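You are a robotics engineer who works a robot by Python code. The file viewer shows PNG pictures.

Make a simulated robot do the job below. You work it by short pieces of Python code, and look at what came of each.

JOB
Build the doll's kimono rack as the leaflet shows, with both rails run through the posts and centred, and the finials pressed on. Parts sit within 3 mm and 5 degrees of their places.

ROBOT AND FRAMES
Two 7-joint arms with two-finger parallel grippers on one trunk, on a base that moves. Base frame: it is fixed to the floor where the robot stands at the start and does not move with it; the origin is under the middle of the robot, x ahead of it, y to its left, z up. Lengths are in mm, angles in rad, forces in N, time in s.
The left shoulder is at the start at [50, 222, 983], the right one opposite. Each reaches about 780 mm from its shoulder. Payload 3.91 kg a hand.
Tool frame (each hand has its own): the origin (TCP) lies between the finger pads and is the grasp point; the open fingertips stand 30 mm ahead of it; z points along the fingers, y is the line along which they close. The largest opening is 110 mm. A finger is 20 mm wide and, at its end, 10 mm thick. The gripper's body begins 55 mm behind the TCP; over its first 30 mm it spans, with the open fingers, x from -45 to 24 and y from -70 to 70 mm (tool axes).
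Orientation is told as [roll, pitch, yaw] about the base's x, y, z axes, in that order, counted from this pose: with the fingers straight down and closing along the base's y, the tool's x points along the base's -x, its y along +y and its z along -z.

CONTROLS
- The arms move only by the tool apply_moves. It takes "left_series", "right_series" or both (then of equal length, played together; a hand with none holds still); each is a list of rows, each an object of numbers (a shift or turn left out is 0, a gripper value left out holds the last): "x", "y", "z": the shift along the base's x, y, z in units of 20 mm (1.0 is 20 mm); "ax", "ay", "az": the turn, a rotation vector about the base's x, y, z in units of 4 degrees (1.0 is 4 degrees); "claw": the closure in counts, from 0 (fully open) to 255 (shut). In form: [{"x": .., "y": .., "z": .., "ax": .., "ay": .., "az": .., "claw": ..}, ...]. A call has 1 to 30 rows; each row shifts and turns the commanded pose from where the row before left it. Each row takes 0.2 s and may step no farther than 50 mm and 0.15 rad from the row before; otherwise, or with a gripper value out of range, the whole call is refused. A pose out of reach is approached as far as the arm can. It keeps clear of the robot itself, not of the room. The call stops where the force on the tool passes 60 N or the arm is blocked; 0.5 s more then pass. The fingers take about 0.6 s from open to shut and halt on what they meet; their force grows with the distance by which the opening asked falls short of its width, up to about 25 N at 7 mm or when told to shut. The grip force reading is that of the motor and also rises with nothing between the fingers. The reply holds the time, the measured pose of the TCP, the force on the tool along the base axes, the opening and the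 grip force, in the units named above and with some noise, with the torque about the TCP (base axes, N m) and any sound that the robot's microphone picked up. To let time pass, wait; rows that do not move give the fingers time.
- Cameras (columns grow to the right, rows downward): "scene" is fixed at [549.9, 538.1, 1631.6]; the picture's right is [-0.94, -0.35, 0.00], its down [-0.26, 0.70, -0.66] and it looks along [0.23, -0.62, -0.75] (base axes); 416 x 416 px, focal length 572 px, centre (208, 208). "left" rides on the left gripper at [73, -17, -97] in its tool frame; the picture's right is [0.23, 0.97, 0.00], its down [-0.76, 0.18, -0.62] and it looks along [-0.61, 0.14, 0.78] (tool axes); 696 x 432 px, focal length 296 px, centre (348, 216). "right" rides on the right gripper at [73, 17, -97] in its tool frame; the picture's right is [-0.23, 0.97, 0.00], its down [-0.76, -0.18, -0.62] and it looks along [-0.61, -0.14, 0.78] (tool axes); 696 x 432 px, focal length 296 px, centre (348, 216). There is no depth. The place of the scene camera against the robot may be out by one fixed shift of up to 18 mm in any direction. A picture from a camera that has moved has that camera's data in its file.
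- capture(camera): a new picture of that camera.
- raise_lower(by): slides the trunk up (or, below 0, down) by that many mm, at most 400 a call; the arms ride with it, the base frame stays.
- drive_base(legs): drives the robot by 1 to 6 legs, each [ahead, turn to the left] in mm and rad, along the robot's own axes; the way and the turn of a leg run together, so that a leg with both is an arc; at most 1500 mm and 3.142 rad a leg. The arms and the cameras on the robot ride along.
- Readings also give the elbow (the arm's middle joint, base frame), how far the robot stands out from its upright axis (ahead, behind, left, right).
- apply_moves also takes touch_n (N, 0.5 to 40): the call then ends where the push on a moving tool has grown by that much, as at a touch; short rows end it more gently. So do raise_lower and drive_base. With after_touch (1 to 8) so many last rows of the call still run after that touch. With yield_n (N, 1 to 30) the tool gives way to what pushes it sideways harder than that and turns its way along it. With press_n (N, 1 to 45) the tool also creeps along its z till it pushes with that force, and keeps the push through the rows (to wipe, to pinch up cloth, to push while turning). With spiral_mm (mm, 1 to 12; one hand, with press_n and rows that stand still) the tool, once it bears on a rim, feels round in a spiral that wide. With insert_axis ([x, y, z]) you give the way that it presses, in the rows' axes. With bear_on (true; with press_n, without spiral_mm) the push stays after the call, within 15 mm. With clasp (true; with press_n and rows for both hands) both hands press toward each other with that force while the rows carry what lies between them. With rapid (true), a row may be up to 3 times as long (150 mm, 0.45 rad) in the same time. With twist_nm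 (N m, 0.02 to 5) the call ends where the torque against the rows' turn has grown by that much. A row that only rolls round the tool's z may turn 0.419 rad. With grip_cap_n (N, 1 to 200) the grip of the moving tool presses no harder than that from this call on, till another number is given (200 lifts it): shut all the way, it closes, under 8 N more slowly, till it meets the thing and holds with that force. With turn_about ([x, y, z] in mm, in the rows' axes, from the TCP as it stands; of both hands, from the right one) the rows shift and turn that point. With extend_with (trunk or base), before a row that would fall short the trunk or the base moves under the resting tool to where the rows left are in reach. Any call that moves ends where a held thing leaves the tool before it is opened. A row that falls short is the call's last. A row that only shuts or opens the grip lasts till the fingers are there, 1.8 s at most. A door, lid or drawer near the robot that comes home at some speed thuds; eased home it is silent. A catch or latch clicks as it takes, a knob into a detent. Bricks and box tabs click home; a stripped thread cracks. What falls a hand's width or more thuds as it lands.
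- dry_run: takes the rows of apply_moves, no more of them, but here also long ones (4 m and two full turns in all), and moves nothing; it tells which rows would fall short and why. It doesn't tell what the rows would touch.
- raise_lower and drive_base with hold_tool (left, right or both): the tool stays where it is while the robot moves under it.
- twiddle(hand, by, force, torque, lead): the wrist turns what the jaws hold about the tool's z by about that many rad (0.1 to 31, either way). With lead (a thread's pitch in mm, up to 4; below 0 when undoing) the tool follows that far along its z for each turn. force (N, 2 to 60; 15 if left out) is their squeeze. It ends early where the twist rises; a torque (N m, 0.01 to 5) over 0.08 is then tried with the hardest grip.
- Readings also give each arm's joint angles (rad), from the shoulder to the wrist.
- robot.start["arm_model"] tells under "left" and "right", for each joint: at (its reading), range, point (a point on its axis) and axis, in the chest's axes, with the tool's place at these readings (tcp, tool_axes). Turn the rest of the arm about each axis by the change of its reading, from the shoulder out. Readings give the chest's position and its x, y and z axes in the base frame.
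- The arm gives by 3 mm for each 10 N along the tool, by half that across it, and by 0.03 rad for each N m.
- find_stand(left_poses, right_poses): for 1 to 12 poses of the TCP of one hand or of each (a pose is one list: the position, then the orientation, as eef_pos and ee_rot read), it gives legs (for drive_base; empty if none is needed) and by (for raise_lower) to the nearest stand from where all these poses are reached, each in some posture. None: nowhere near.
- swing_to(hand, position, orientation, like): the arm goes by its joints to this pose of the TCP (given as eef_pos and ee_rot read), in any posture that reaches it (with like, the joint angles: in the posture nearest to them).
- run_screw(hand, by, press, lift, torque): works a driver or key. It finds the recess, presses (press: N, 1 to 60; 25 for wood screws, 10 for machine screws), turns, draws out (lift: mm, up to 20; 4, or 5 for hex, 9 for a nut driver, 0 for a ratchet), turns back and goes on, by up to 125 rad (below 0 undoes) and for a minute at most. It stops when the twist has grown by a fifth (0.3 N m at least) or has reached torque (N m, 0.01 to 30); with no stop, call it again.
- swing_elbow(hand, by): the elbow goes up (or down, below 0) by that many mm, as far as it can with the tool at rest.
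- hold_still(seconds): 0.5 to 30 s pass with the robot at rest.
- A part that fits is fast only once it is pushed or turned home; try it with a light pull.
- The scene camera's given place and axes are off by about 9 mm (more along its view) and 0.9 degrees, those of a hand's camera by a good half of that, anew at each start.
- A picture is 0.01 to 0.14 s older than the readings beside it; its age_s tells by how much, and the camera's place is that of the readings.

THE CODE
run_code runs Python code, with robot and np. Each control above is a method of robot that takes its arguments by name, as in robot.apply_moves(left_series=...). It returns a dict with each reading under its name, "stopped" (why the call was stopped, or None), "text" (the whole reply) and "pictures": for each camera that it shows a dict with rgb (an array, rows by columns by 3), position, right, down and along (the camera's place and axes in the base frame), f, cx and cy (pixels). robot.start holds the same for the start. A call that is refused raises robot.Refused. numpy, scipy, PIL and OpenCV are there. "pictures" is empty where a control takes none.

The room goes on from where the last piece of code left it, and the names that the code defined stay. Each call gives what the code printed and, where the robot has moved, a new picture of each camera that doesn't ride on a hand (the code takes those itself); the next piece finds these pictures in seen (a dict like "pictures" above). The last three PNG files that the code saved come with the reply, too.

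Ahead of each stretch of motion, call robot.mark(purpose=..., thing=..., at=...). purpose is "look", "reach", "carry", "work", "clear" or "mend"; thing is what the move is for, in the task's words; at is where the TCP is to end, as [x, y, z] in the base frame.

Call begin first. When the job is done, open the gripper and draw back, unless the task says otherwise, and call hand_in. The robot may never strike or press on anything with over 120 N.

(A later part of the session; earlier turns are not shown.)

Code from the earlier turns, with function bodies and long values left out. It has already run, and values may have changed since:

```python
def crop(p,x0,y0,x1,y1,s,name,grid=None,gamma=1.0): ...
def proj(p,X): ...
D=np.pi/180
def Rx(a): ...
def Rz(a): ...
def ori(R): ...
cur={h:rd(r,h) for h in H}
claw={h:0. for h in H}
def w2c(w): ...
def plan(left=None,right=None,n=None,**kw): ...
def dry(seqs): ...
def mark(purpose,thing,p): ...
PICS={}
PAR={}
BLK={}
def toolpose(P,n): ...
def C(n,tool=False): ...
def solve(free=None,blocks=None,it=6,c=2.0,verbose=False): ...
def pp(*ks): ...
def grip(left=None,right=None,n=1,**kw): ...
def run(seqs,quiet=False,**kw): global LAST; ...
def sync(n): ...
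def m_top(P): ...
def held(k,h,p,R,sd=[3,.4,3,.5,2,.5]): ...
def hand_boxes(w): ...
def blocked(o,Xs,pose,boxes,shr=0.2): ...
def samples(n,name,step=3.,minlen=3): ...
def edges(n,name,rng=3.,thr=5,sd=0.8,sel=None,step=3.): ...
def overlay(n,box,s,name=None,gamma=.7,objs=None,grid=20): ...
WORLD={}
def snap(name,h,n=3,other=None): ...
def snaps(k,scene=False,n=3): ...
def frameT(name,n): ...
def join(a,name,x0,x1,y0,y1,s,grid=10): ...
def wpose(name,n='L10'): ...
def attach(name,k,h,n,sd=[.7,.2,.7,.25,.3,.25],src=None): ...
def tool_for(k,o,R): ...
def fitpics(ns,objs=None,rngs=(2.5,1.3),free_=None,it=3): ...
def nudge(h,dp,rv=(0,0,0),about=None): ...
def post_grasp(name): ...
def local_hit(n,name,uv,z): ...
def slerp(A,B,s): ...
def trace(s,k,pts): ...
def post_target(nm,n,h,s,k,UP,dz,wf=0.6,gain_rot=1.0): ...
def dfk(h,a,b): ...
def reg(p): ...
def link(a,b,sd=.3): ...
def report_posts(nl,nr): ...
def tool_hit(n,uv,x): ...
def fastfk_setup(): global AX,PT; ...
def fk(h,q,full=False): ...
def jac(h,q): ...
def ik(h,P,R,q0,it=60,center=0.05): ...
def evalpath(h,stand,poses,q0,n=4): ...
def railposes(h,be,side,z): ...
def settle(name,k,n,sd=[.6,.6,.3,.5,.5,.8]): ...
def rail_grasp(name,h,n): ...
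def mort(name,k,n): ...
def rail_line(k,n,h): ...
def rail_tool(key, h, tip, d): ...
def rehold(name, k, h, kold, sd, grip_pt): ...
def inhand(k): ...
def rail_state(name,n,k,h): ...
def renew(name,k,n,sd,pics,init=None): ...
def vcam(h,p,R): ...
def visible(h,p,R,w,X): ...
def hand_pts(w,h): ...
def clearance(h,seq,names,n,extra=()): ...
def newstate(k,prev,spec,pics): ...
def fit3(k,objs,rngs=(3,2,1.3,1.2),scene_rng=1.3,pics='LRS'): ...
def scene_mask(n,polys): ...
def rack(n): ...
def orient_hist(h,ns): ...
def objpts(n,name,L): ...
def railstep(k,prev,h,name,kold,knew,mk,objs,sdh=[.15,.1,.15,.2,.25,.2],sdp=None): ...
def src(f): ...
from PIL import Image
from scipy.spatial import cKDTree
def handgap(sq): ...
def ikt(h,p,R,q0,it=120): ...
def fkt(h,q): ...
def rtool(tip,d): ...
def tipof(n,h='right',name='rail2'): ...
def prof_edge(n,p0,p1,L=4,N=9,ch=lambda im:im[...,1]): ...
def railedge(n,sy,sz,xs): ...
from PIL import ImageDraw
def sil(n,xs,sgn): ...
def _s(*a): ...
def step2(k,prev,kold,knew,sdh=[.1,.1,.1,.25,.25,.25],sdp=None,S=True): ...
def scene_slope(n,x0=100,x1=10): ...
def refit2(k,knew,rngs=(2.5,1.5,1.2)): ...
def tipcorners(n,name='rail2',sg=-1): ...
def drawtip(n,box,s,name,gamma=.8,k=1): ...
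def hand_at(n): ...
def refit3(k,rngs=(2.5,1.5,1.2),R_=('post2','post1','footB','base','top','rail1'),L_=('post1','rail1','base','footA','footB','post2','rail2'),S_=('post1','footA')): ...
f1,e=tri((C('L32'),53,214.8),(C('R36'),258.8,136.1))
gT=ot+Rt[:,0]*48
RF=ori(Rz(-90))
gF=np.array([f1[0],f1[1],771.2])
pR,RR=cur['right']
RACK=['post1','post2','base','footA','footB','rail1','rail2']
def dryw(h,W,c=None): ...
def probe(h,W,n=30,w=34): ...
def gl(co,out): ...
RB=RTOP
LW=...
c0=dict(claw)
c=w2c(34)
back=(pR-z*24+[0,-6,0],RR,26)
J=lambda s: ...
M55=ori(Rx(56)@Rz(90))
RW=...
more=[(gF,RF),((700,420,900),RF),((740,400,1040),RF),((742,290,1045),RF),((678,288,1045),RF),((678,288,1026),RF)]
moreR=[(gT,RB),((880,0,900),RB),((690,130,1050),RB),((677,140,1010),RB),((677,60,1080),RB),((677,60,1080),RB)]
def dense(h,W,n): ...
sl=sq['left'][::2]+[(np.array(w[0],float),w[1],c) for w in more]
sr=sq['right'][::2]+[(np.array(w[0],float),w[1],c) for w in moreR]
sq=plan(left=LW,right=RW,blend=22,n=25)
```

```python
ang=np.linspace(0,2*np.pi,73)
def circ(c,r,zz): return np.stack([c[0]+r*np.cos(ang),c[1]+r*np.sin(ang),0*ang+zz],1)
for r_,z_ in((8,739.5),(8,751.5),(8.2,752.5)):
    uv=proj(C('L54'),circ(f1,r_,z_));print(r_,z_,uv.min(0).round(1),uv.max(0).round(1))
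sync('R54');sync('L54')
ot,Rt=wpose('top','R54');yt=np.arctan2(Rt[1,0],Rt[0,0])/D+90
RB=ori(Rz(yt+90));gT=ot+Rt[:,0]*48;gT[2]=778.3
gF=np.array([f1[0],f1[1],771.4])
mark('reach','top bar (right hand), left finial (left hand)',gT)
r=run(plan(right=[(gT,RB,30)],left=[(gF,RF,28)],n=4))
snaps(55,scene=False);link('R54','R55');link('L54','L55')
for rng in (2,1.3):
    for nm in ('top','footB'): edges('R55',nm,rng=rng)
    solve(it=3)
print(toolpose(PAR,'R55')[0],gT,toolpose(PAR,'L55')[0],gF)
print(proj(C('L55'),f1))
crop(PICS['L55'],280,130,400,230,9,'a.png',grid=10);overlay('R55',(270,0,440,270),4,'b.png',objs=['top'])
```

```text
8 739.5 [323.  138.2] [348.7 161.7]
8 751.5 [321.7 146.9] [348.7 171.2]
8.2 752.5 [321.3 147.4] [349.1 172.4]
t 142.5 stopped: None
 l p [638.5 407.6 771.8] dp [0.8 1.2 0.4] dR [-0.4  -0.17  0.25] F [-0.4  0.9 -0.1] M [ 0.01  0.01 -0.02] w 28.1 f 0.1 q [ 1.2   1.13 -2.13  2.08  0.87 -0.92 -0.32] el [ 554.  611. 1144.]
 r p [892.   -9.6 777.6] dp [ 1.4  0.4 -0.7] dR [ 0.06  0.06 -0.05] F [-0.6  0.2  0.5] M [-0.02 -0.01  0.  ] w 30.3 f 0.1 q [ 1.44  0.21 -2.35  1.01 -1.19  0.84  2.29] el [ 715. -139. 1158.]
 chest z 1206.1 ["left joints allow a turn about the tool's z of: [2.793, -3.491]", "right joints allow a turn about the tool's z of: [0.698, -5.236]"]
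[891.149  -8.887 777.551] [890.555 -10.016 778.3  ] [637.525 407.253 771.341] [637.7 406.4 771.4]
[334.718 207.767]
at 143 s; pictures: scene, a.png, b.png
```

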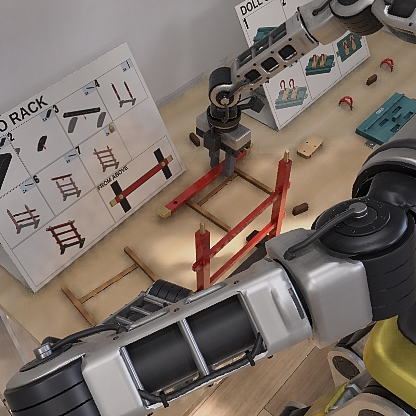

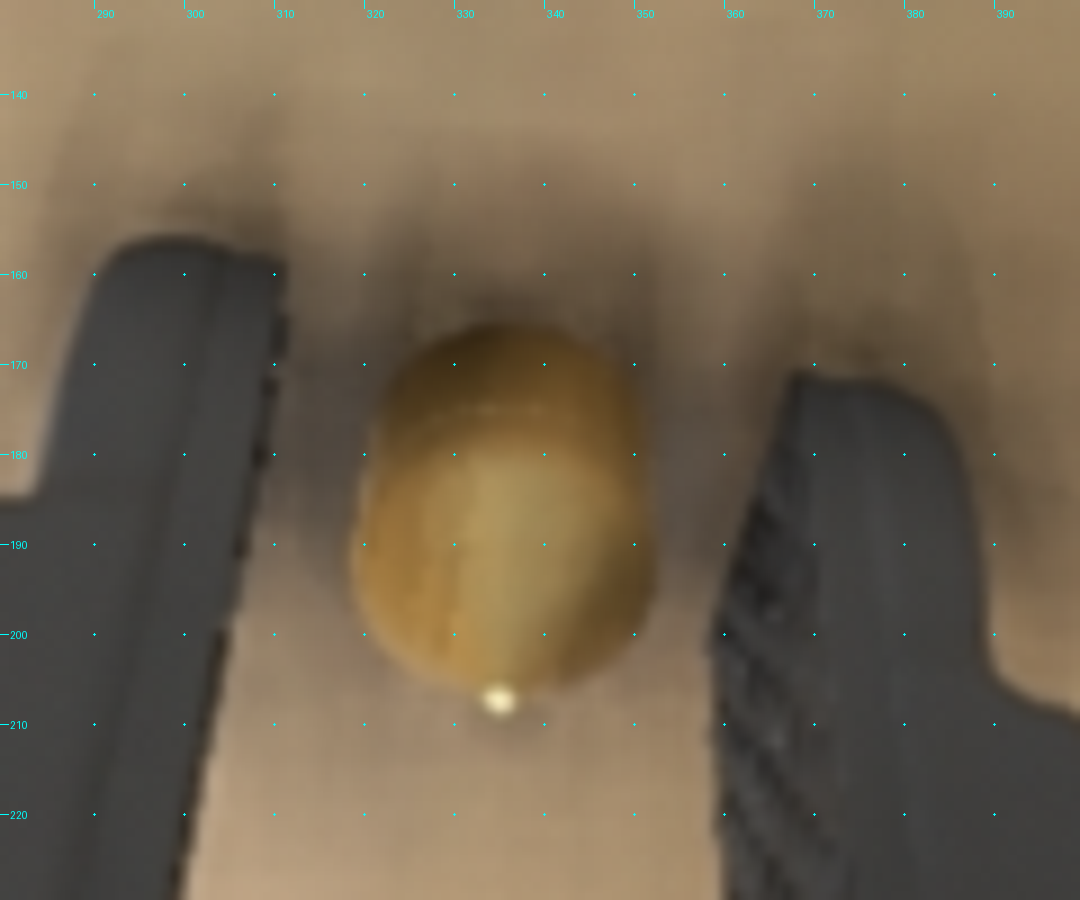

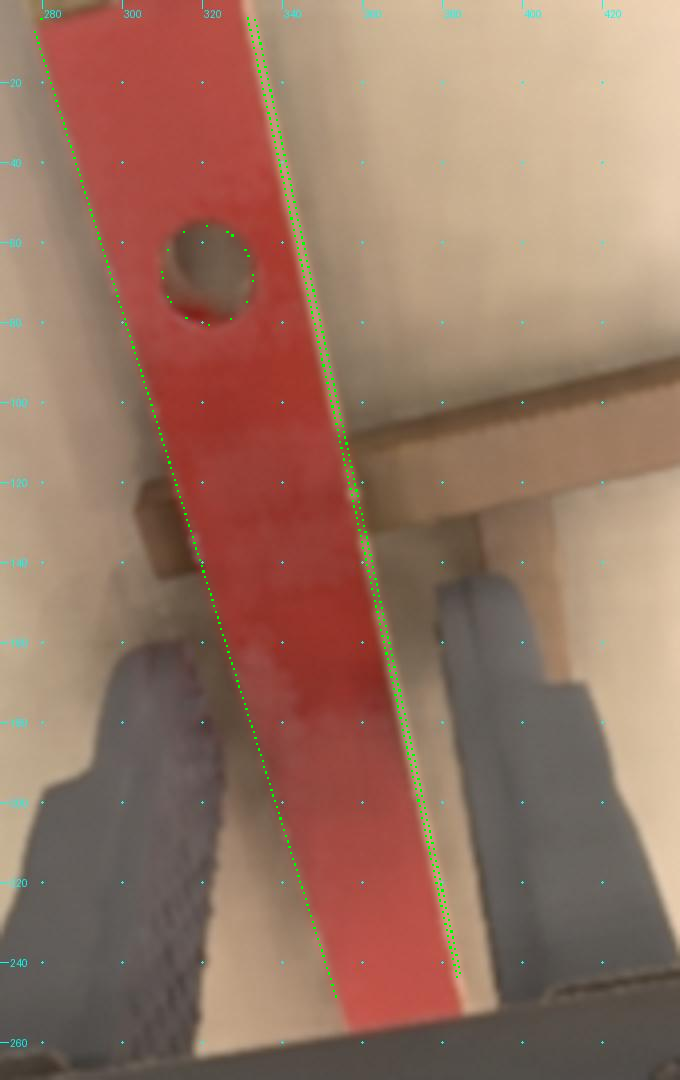

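```python
r=run({h:[(cur[h][0],cur[h][1],255)] for h in('left','right')})
snaps(56,scene=False);link('R55','R56',.15);link('L55','L56',.15)
print(attach('top','top_h0','right','R56',sd=[.7,.2,.7,.25,.4,.25]))
for rng in (2,1.3):
    for nm in ('top','footB'): edges('R56',nm,rng=rng)
    solve(it=3)
pp('top_h0');print(inhand('top_h0'))
crop(PICS['L56'],280,130,400,230,9,'a.png',grid=10);overlay('R56',(270,0,440,270),4,'b.png',objs=['top'])
print(proj(C('L56'),f1),toolpose(PAR,'L56'))
```

```text
t 143.1 stopped: None
 l p [638.5 407.6 771.7] dp [0.8 1.2 0.3] dR [-0.4  -0.17  0.25] F [-0.5 -0.3  0.4] M [-0.02  0.01 -0.04] w 15.9 f 25.0 q [ 1.2   1.13 -2.13  2.08  0.87 -0.92 -0.32] el [ 554.  611. 1144.]
 r p [891.9  -9.6 777.4] dp [ 1.4  0.4 -0.9] dR [ 0.06  0.06 -0.05] F [ 0.4 -1.8 -0.1] M [ 0.   -0.01  0.  ] w 17.2 f 25.2 q [ 1.44  0.2  -2.35  1.01 -1.19  0.84  2.29] el [ 715. -139. 1158.]
 chest z 1206.1 ["left joints allow a turn about the tool's z of: [2.793, -3.491]", "right joints allow a turn about the tool's z of: [0.698, -5.236]"]
[-47.009   0.796  20.991]
top_h0 [-47.     0.07  21.32  -0.07  -0.14  -0.05] +- [0.19 0.17 0.58 0.24 0.34 0.11]
(array([-47.005,   0.072,  21.321]), array([[ 1.   , -0.001,  0.003],
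       [-0.001, -1.   , -0.001],
       [ 0.003,  0.001, -1.   ]]))
[334.638 207.315] (array([637.596, 407.128, 771.511]), array([[-0.004,  1.   ,  0.003],
       [ 1.   ,  0.004, -0.006],
       [-0.006,  0.003, -1.   ]]))
at 143 s; pictures: scene, a.png, b.png
```

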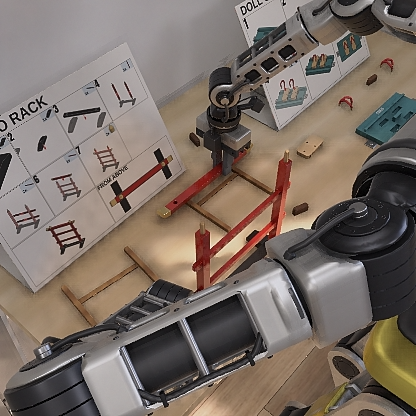

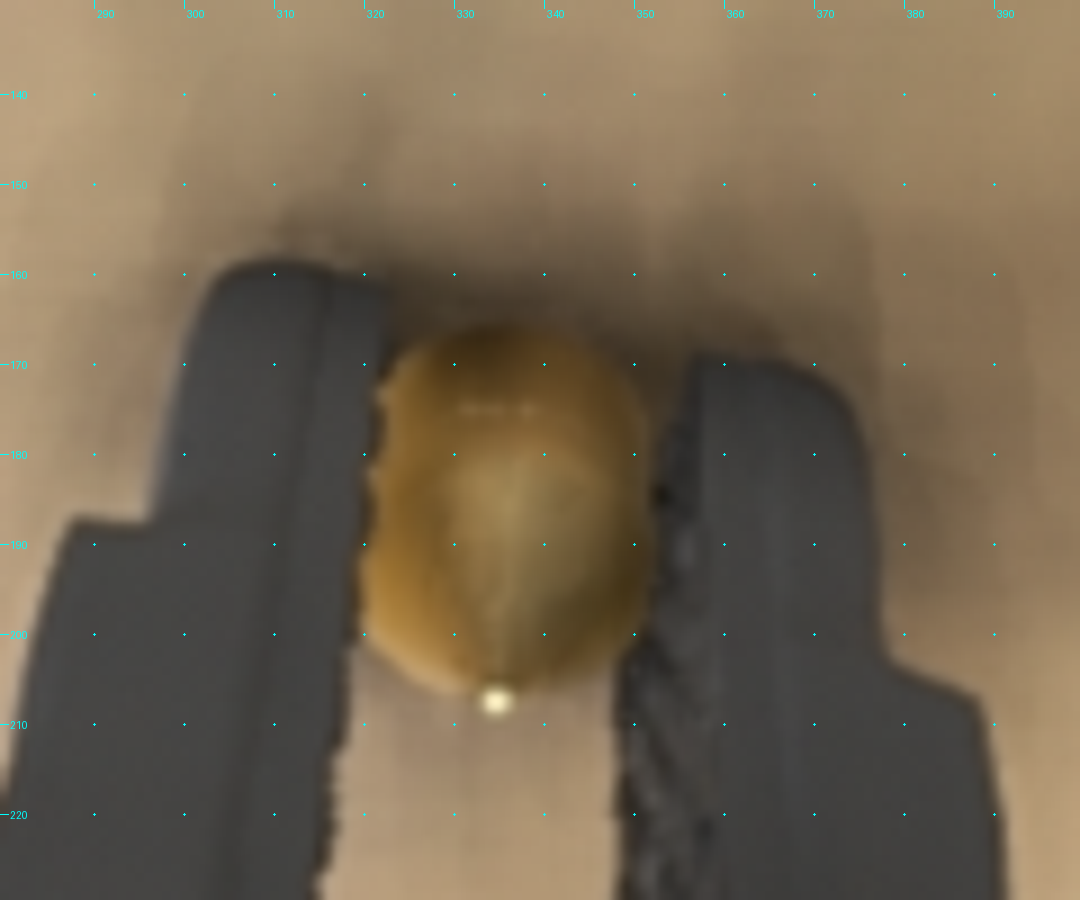

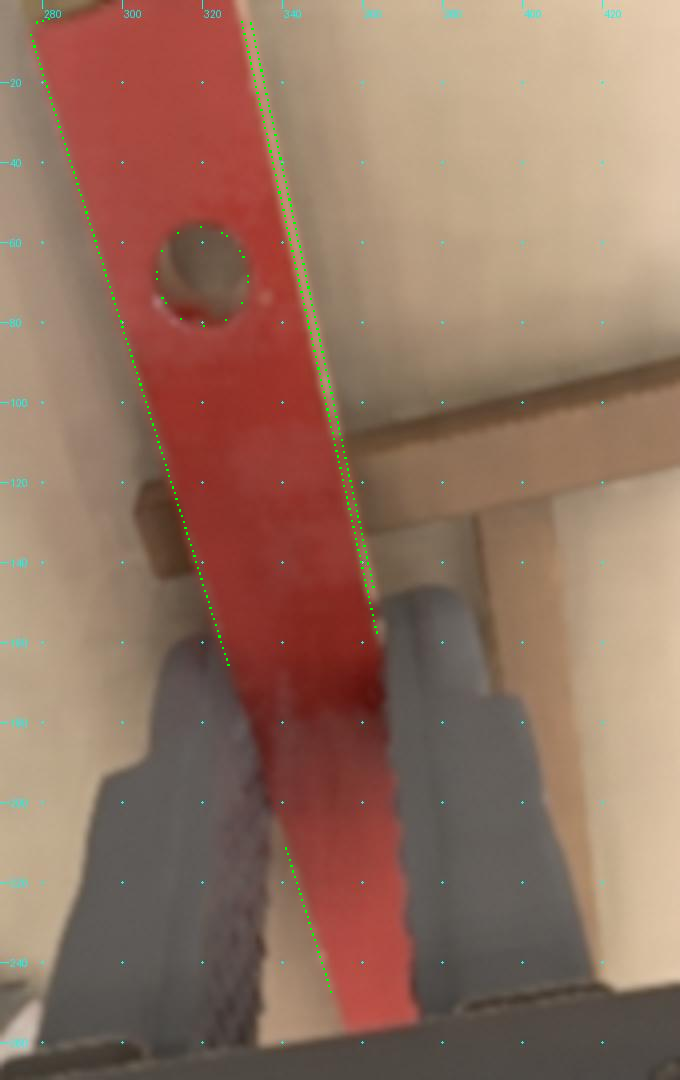

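```python
pl_,Rl_=toolpose(PAR,'L56');FIN=(Rl_.T@(np.array([f1[0],f1[1],739.5])-pl_),Rl_.T@np.array([0,0,1.]));print(FIN)
def drawpts(n,box,s,name,sets,gamma=.8):
    x0,y0,x1,y1=box;im=PICS[n]['rgb'][y0:y1,x0:x1].astype(float);im=(255*(im/255)**gamma).astype(np.uint8)
    I=Image.fromarray(im).resize(((x1-x0)*s,(y1-y0)*s),Image.BICUBIC);dr=ImageDraw.Draw(I)
    for X,col in sets:
        for u,v in np.atleast_2d(proj(C(n),np.array(X))): dr.ellipse([(u-x0+.5)*s-1.2,(v-y0+.5)*s-1.2,(u-x0+.5)*s+1.2,(v-y0+.5)*s+1.2],fill=col)
    if name: I.save(name)
    return I
def ring(name,n,x,r,N=28):
    o,R=wpose(name,n);a=np.linspace(0,2*np.pi,N,endpoint=False);return o+R[:,0]*x+r*(np.outer(np.cos(a),R[:,1])+np.outer(np.sin(a),R[:,2]))
def pegsets(name,n,L=26): 
    h=PAR['post'][0];return [(ring(name,n,h,4),(0,255,0)),(ring(name,n,h+L-1.2,4),(0,255,255)),(ring(name,n,h+L,2.8),(255,255,0))]
I1=drawpts('L50',(315,175,360,235),16,None,pegsets('post2','L50'));I2=drawpts('R36',(330,180,375,240),16,None,pegsets('post1','R36'))
W=Image.new('RGB',(1440,960));W.paste(I1,(0,0));W.paste(I2,(720,0));W.save('a.png')
I1=drawpts('R51',(235,235,285,265),20,None,pegsets('post1','R51'));I2=drawpts('L35',(400,240,450,270),20,None,pegsets('post2','L35'))
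W=Image.new('RGB',(1000,1200));W.paste(I1,(0,0));W.paste(I2,(0,600));W.save('b.png')
```

```text
(array([-0.538, -0.001, 32.015]), array([-0.006,  0.003, -1.   ]))
at 143 s; pictures: a.png, b.png
```

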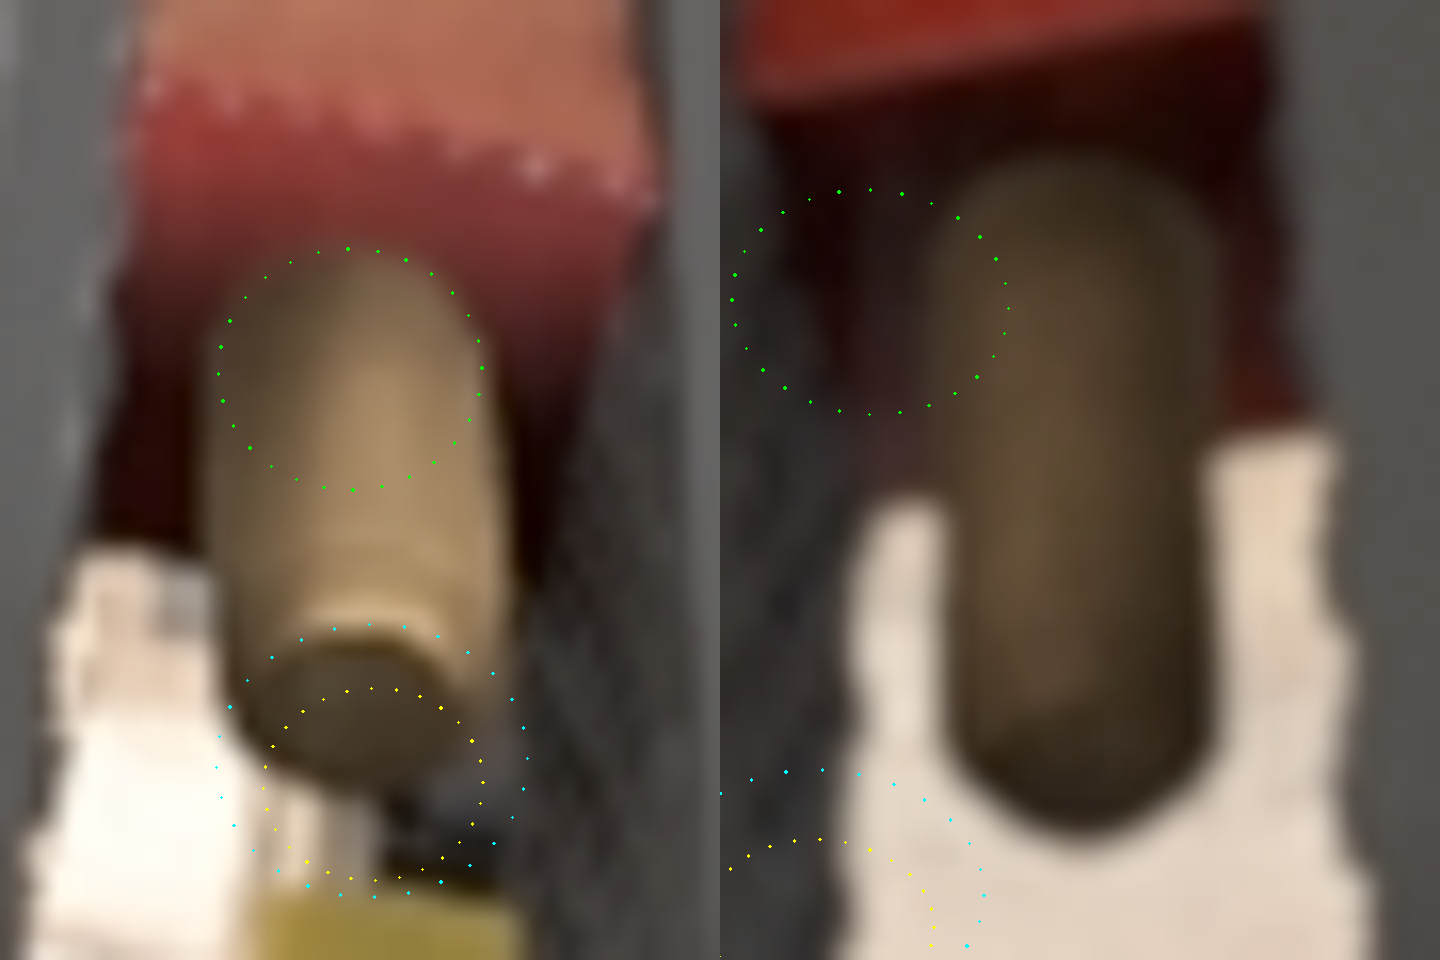

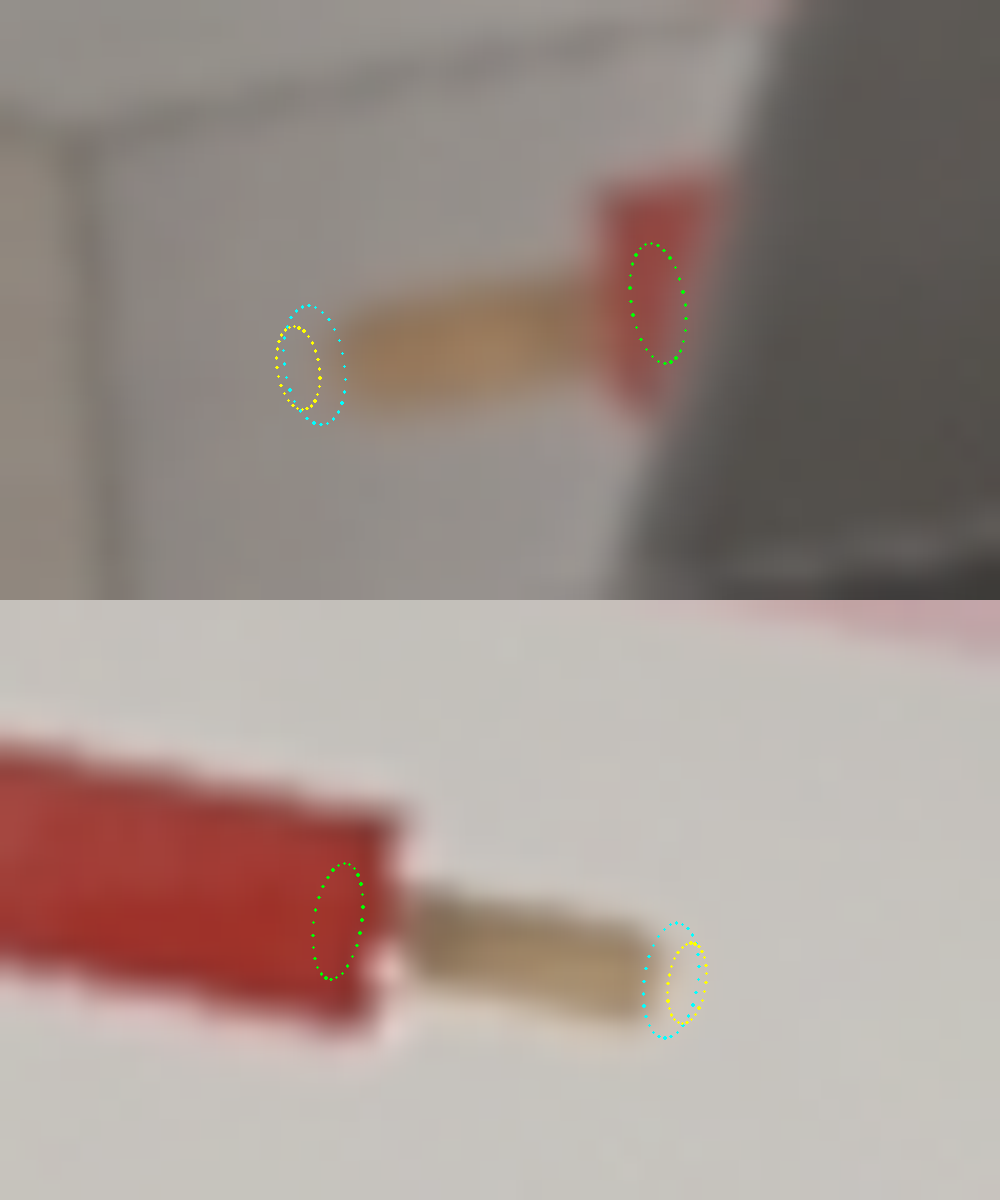

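```python
PEGL=22.0
def pegsets(name,n,L=PEGL): 
    h=PAR['post'][0];return [(ring(name,n,h,4),(0,255,0)),(ring(name,n,h+L-2.2,4),(0,255,255)),(ring(name,n,h+L,2.7),(255,255,0))]
I1=drawpts('L52',(315,175,360,235),16,None,pegsets('post2','L52'));I2=drawpts('R52',(235,232,280,262),16,None,pegsets('post1','R52'))
W=Image.new('RGB',(1440,960));W.paste(I1,(0,0));W.paste(I2,(720,0));W.save('a.png')
def pegtip(name,n): o,R=wpose(name,n);return o+R[:,0]*(PAR['post'][0]+PEGL)
def holes(n):
    o,R=wpose('top',n);return [o+R@[s*100,0,-6.4] for s in(-1,1)]   # left, right; at the underside
def bar_tool(key,hl,hr):
    x=np.array(hr,float)-hl;x/=np.linalg.norm(x);zz=np.array([0,0,1.]);zz-=x*(zz@x);zz/=np.linalg.norm(zz);R=np.stack([x,np.cross(zz,x),zz],1)
    return tool_for(key,hl+R@[100,0,6.4],R)
p1,p2=pegtip('post1','L52'),pegtip('post2','L52');print(p1,p2)
sync('R56');sync('L56')
pB,RBp=bar_tool('top_h0',p1+[0,0,7],p2+[0,0,11.5]);print(pB,RBp.round(3))
pR,RR=cur['right'];pL,RL_=cur['left']
RW=[(pR+[-3,0,45],RR),((830,50,930),slerp(RR,RBp,.5)),((735,120,1045),RBp),(pB+[8,0,14],RBp),(pB,RBp)]
waitL=np.array([742,290,1045.])
LW=[(pL+[0,0,50],RF),((700,425,920),RF),((735,425,1030),RF),((748,380,1048),RF),(waitL,RF)]
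sr=plan(right=RW,blend=25,n=19)['right'];sl=plan(left=LW,blend=25,n=22)['left'];sr+= [sr[-1]]*3
sq={'left':sl,'right':sr}
q_,Rq_=inhand('top_h0');barpts=np.array([[x,y,z_] for x in np.linspace(-146,146,74) for y in(-9,9) for z_ in(-6.4,6.4,15 if abs(x)>125 else 0)])@Rq_.T+q_
gap=[];gap2=[]
rackpts=np.vstack([np.vstack([ring(nm,'L52',x,11.3 if x<210 else 4,12) for x in np.arange(0,232,4)]) for nm in('post1','post2')])
for (a_,Ra_,ca_),(b_,Rb_,cb_) in zip(sl,sr):
    Bp=barpts@Rb_.T+b_;gap.append(cKDTree(hand_pts(17,'left')@Ra_.T+a_).query(Bp)[0].min());gap2.append(cKDTree(rackpts).query(Bp)[0].min())
print(np.round(gap),np.round(gap2),handgap(sq).min(),clearance('left',sl,RACK,'L52'));dry(sq)
print(visible('left',waitL,RF,16,[p1,p1+[0,0,20],p1+[0,0,-25],p2]))
```

```text
[ 678.042  293.764 1003.459] [ 676.597   87.846 1003.132]
[ 677.018  147.413 1041.276] [[-0.008 -1.     0.001]
 [-1.     0.008 -0.023]
 [ 0.023 -0.001 -1.   ]]
[278. 277. 269. 255. 235. 216. 198. 179. 160. 142. 126. 113. 103.  92.  76.  55.  31.  29.  31.  30.  30.  30.] [194. 193. 188. 179. 168. 158. 147. 136. 123. 108.  94.  79.  65.  53.  42.  28.  19.  16.  12.  12.  12.  12.] 47.0 [ 49.  49.  50.  50.  53.  57.  64.  75.  78.  81.  84.  90. 100. 109. 109.  97.  83.  68.  56.  51.  50.  49.]
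22 rows; dry: every row is in reach
([[219.0, 138.0], [205.0, 156.0], [234.0, 121.0], [224.0, 337.0]], [True, True, True, False])
at 143 s; pictures: scene, a.png
```

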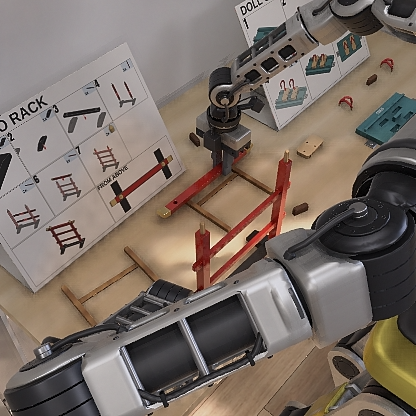

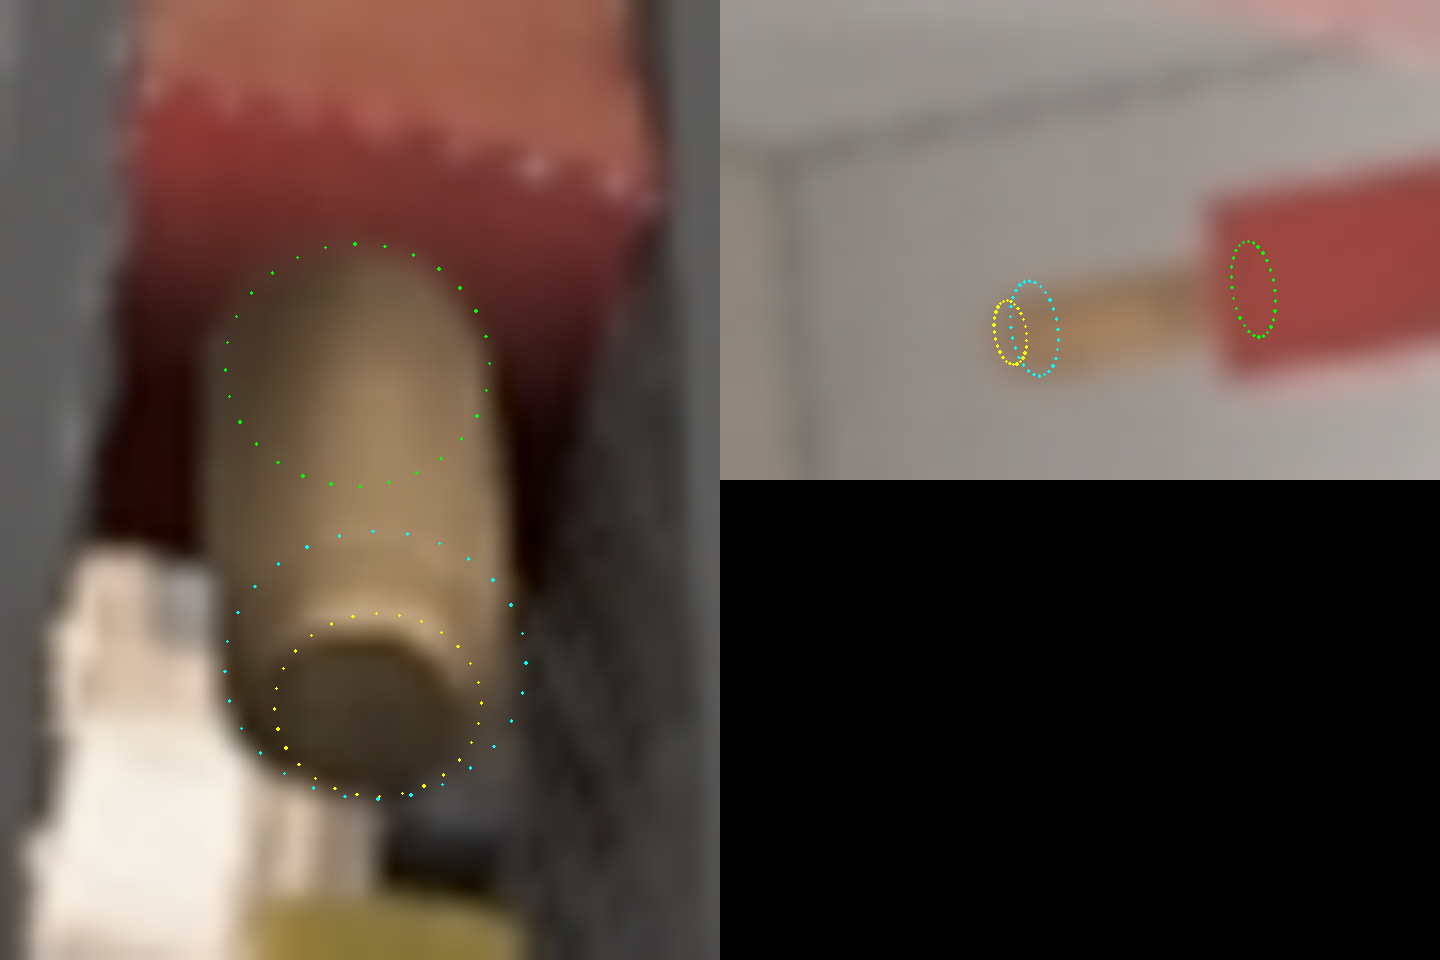

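```python
PEGL=22.5
waitL=np.array([742,298,1045.]);LW[-1]=(waitL,RF)
sl=plan(left=LW,blend=25,n=22)['left'];sq={'left':sl,'right':sr}
mark('carry','top bar to the pegs (right hand), left finial (left hand)',pB)
r=run(sq)
snaps(57,scene=True)
Pk=['L57','R57','S57']
newstate(57,'L52',dict(post1=[.3,.5,.2,.7,.5,.5],post2=[.3,.4,.2,.7,.5,.5],rail1=[.4,1,.6,.6,.3,.2],rail2=[.4,1.2,.6,.6,.3,.2]),Pk)
rehold('top','top_h1','right','top_h0',[.15,.15,.15,.2,.5,.2],[47,0,0])
for q in Pk: PICS[q]['world']['top']=WORLD['top']
overlay('L57',(100,40,420,260),4,'a.png',objs=['top','post1','rail2','rail1','base','footA'])
overlay('R57',(230,0,450,270),4,'b.png',objs=['top','post2','rail2','rail1','base','footB'])
```

```text
t 147.8 stopped: None
 l p [ 742.7  297.5 1043. ] dp [ 0.7 -0.5 -2. ] dR [ 0.    0.23 -0.27] F [ 0.7 -0.2 -0.2] M [ 0.01 -0.01 -0.03] w 15.9 f 24.8 q [ 1.8   0.85 -1.75  2.1   1.71 -1.5  -0.34] el [ 628.  560. 1255.]
 r p [ 675.6  146.3 1043. ] dp [-1.4 -1.1  1.7] dR [0.17 0.19 0.15] F [-0.  -0.5 -1.2] M [-0.04  0.    0.  ] w 17.2 f 24.9 q [ 2.4  -0.03 -2.2   2.   -0.82  0.84  3.01] el [ 636.  -69. 1421.]
 chest z 1208.3 ["left joints allow a turn about the tool's z of: [2.618, -3.316]", "right joints allow a turn about the tool's z of: [0.524, -6.283]"]
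at 148 s; pictures: scene, a.png, b.png
```

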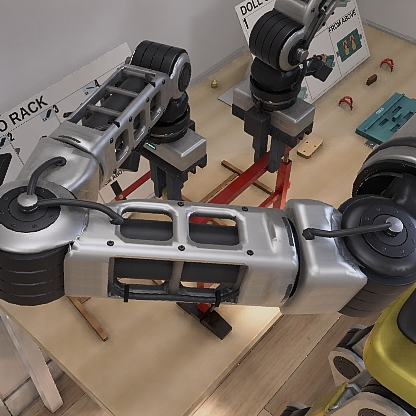

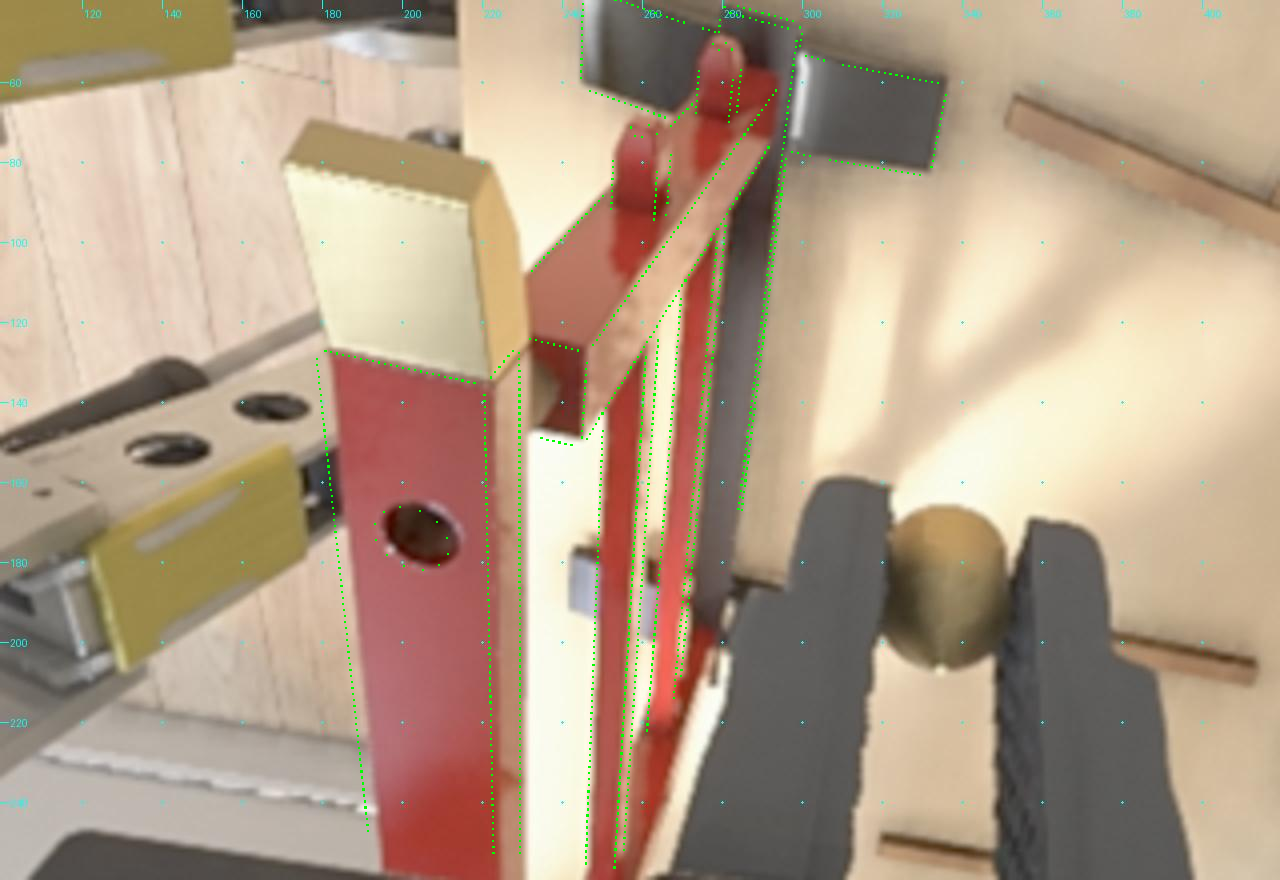

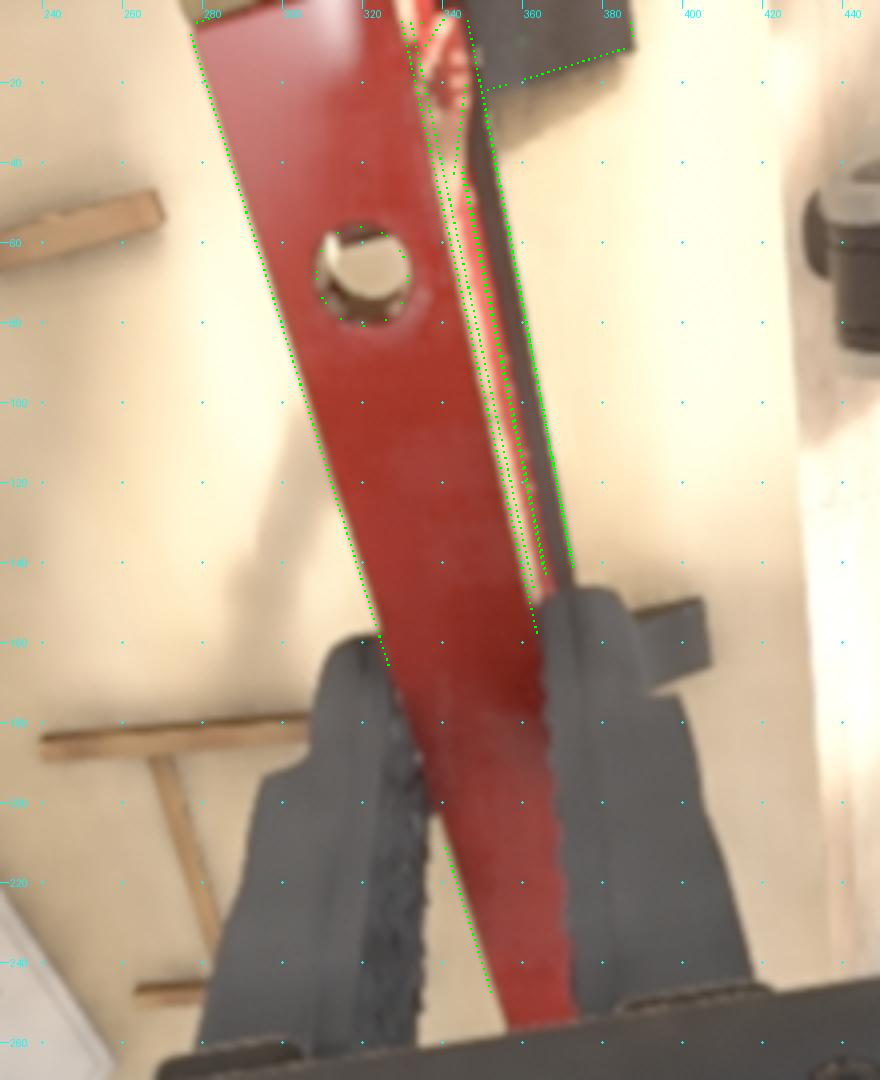

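```python
def refit4(k,key,rngs=(3.5,2.5,1.5,1.2),S=True):
    for rng in rngs:
        for nm in ('top','post1','rail1','rail2','base','footA'): edges('L%s'%k,nm,rng=rng)
        for nm in ('top','base','footB','rail2'): edges('R%s'%k,nm,rng=min(rng,2))
        if S: edges('S%s'%k,'post2',rng=1.3,sel=lambda i,t,q:q[1]<197)
        solve(it=3)
    n='L%s'%k;rack(n);pp(key);hl,hr=holes(n)
    print('left hole - peg',(hl-pegtip('post1',n)).round(2),'right hole - peg',(hr-pegtip('post2',n)).round(2),'bar roll',(np.arcsin(wpose('top',n)[1][0,2])/D).round(2))
    print('rails',wpose('rail1',n)[0].round(2),wpose('rail2',n)[0].round(2),'tools',toolpose(PAR,n)[0].round(2),toolpose(PAR,'R%s'%k)[0].round(2))
refit4(57,'top_h1')
overlay('L57',(170,40,310,200),6,'a.png',objs=['top','post1','rail2','rail1','base','footA'])
overlay('R57',(290,0,370,110),9,'b.png',objs=['top','post2','rail2','rail1','base','footB'])
drawpts('L57',(200,110,260,185),14,'c.png',pegsets('post1','L57',PEGL))
```

```text
post1 base [677.99 288.66 772.25] top [677.69 293.09 982.2 ] lean u,v (deg) [-0.08  1.21] yaw -1.6
post2 base [676.82  89.52 771.88] top [677.56  88.22 981.88] lean u,v (deg) [ 0.2  -0.35] yaw 0.6
bar holes [677.76 288.7  765.87] [676.67  88.7  766.04] feet [678.17 288.44 759.56] [676.88  88.9  759.74]
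top_h1 [ 0.04  0.02  0.04 -0.02  0.25  0.01] +- [0.11 0.1  0.15 0.19 0.25 0.09]
left hole - peg [-0.58 -2.02  7.09] right hole - peg [-1.66  3.5  12.04] bar roll 0.2
rails [677.74 189.81 831.89] [677.32 190.44 912.5 ] tools [ 741.33  296.51 1043.88] [ 676.38  145.21 1042.34]
at 148 s; pictures: a.png, b.png, c.png
```

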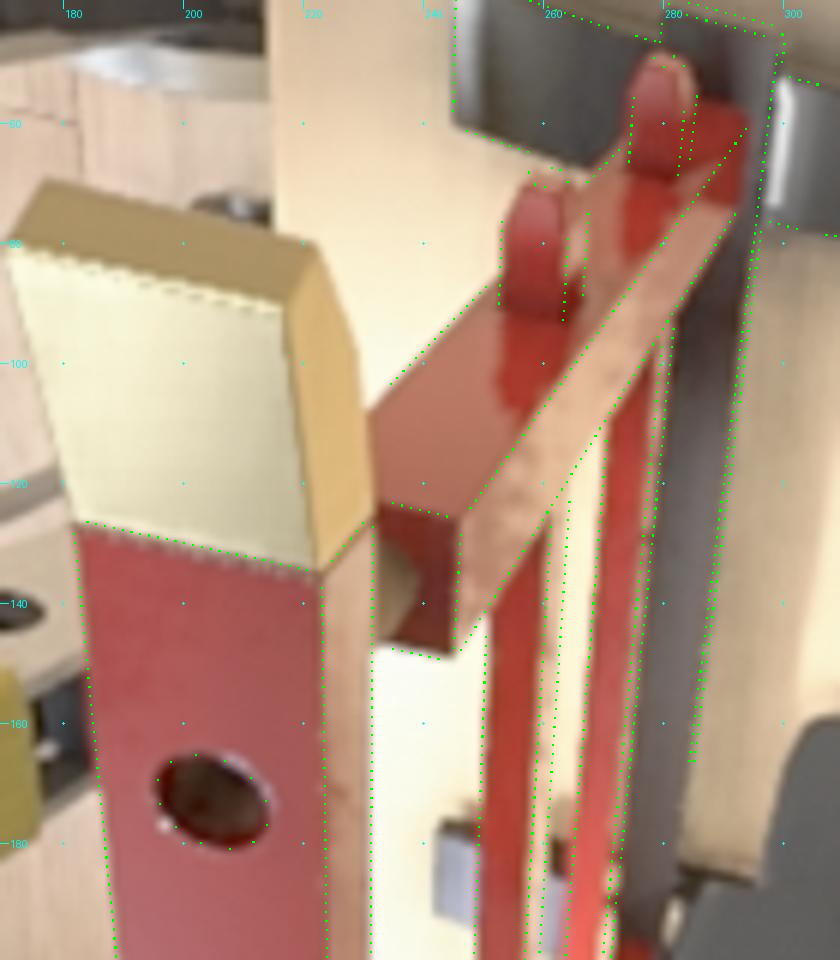

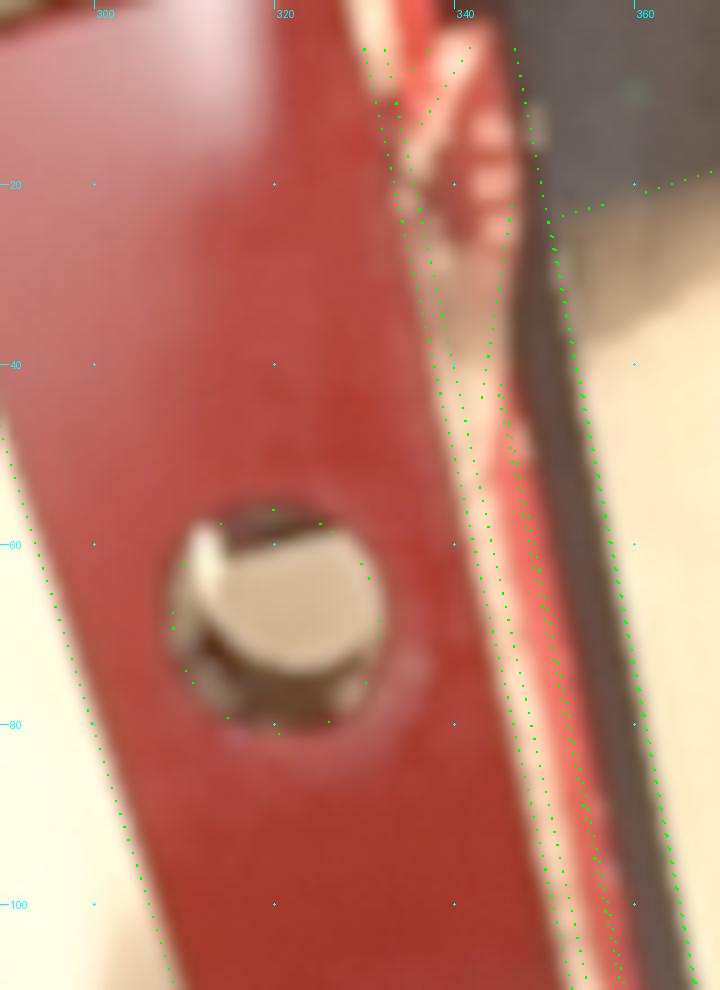

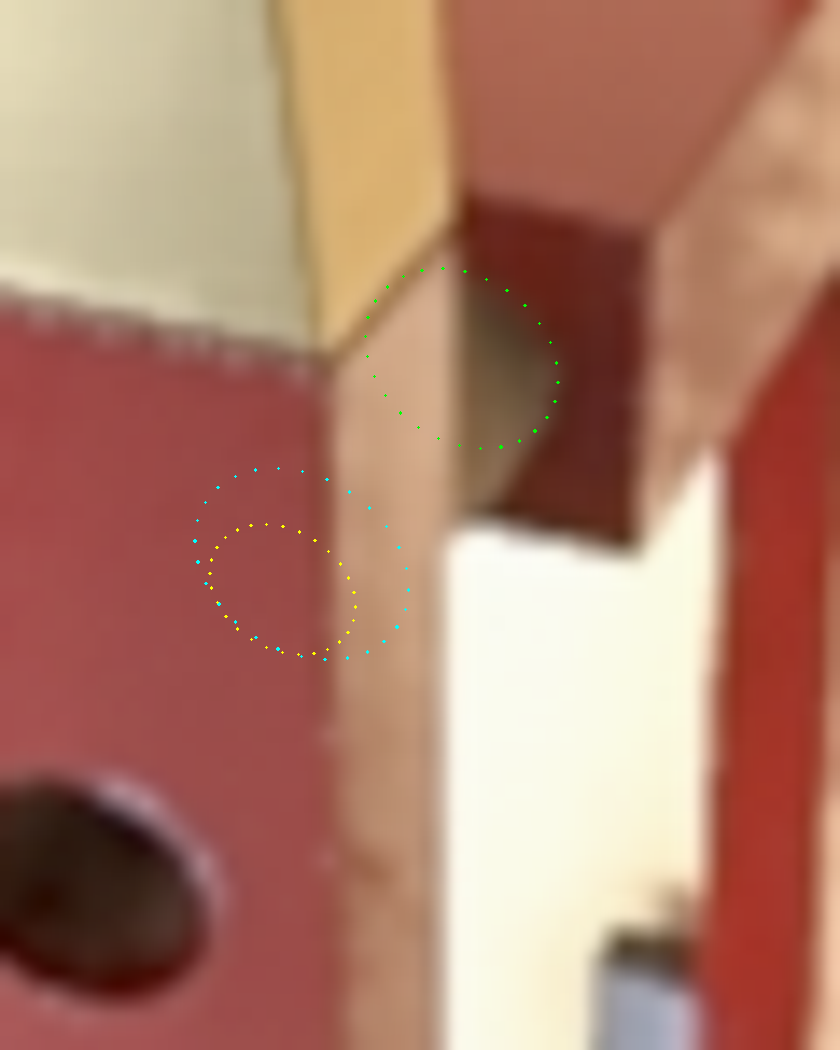

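```python
BLK.pop('S57:e:post2',None)
def refit4(k,key,rngs=(2.5,1.5,1.2)):
    for rng in rngs:
        for nm in ('top','post1','rail1','rail2','base','footA'): edges('L%s'%k,nm,rng=rng)
        for nm in ('top','base','footB','rail2','post2'): edges('R%s'%k,nm,rng=min(rng,2))
        solve(it=3)
    n='L%s'%k;rack(n);pp(key);hl,hr=holes(n)
    print('left hole - peg',(hl-pegtip('post1',n)).round(2),'right hole - peg',(hr-pegtip('post2',n)).round(2),'bar roll',(np.arcsin(wpose('top',n)[1][0,2])/D).round(2))
    print('rails',wpose('rail1',n)[0].round(2),wpose('rail2',n)[0].round(2),'tools',toolpose(PAR,n)[0].round(2),toolpose(PAR,'R%s'%k)[0].round(2))
    return hl-pegtip('post1',n),hr-pegtip('post2',n)
def step4(k,prev,kold,knew,sdp=None,sdh=[.1,.1,.1,.15,.25,.1]):
    snaps(k,scene=True);link('R%s'%prev,'R%s'%k);link('L%s'%prev,'L%s'%k,.15);Pk=['%s%s'%(c,k) for c in 'LRS']
    sp=dict(post1=[.2,.3,.2,.3,.2,.3],post2=[.2,.3,.15,.2,.2,.3],rail1=[.3,.5,.3,.3,.2,.2],rail2=[.3,.7,.3,.3,.2,.2]);sp.update(sdp or {})
    newstate(k,'L%s'%prev,sp,Pk);rehold('top',knew,'right',kold,sdh,[47,0,0])
    for q in Pk: PICS[q]['world']['top']=WORLD['top']
    return refit4(k,knew)
el,er=refit4(57,'top_h1')
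p,R=cur['right'];tgt=p+[-el[0],-el[1],2.0-el[2]]
mark('carry','top bar onto the left peg',tgt)
r=run(plan(right=[(tgt,R)],n=3),touch_n=3)
el,er=step4(58,57,'top_h1','top_h2')
overlay('L58',(170,40,310,200),6,'a.png',objs=['top','post1','rail2','rail1','base','footA'])
drawpts('R58',(290,20,370,100),11,'b.png',pegsets('post2','R58',PEGL))
```

```text
post1 base [677.99 288.66 772.25] top [677.7  293.09 982.2 ] lean u,v (deg) [-0.08  1.21] yaw -1.6
post2 base [676.67  89.51 771.88] top [675.84  88.59 981.87] lean u,v (deg) [-0.23 -0.25] yaw 0.5
bar holes [677.77 288.7  765.87] [676.67  88.7  766.04] feet [678.18 288.44 759.56] [676.88  88.9  759.74]
top_h1 [ 0.05  0.07  0.03 -0.09  0.28  0.02] +- [0.11 0.09 0.14 0.19 0.25 0.09]
left hole - peg [-0.6  -2.05  7.05] right hole - peg [ 0.22  3.07 12.11] bar roll 0.27
rails [677.75 189.81 831.89] [677.33 190.44 912.5 ] tools [ 741.34  296.51 1043.88] [ 676.44  145.2  1042.37]
t 148.8 stopped: None
 r p [ 677.8  147.2 1037.9] dp [ 0.2 -2.3  1.7] dR [0.17 0.19 0.15] F [ 0.1  0.3 -0.9] M [-0.01  0.02  0.01] w 17.2 f 25.2 q [ 2.43 -0.08 -2.24  1.99 -0.76  0.79  2.97] el [ 626.  -51. 1426.]
 chest z 1208.9 ["right joints allow a turn about the tool's z of: [0.524, -6.283]"]
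post1 base [678.01 288.67 772.24] top [677.8  293.04 982.19] lean u,v (deg) [-0.06  1.19] yaw -1.5
post2 base [676.66  89.65 771.88] top [676.56  89.25 981.88] lean u,v (deg) [-0.03 -0.11] yaw 0.5
bar holes [677.76 288.72 765.87] [676.67  88.72 766.04] feet [678.16 288.45 759.56] [676.87  88.92 759.74]
top_h2 [ 0.02 -0.02  0.01 -0.02  0.07  0.02] +- [0.08 0.07 0.1  0.15 0.17 0.06]
left hole - peg [ 0.55 -0.38  1.6 ] right hole - peg [0.6  3.97 6.71] bar roll 0.26
rails [677.92 189.92 831.86] [677.42 190.66 912.46] tools [ 741.6   296.9  1043.78] [ 677.61  146.82 1037.  ]
at 149 s; pictures: scene, a.png, b.png
```

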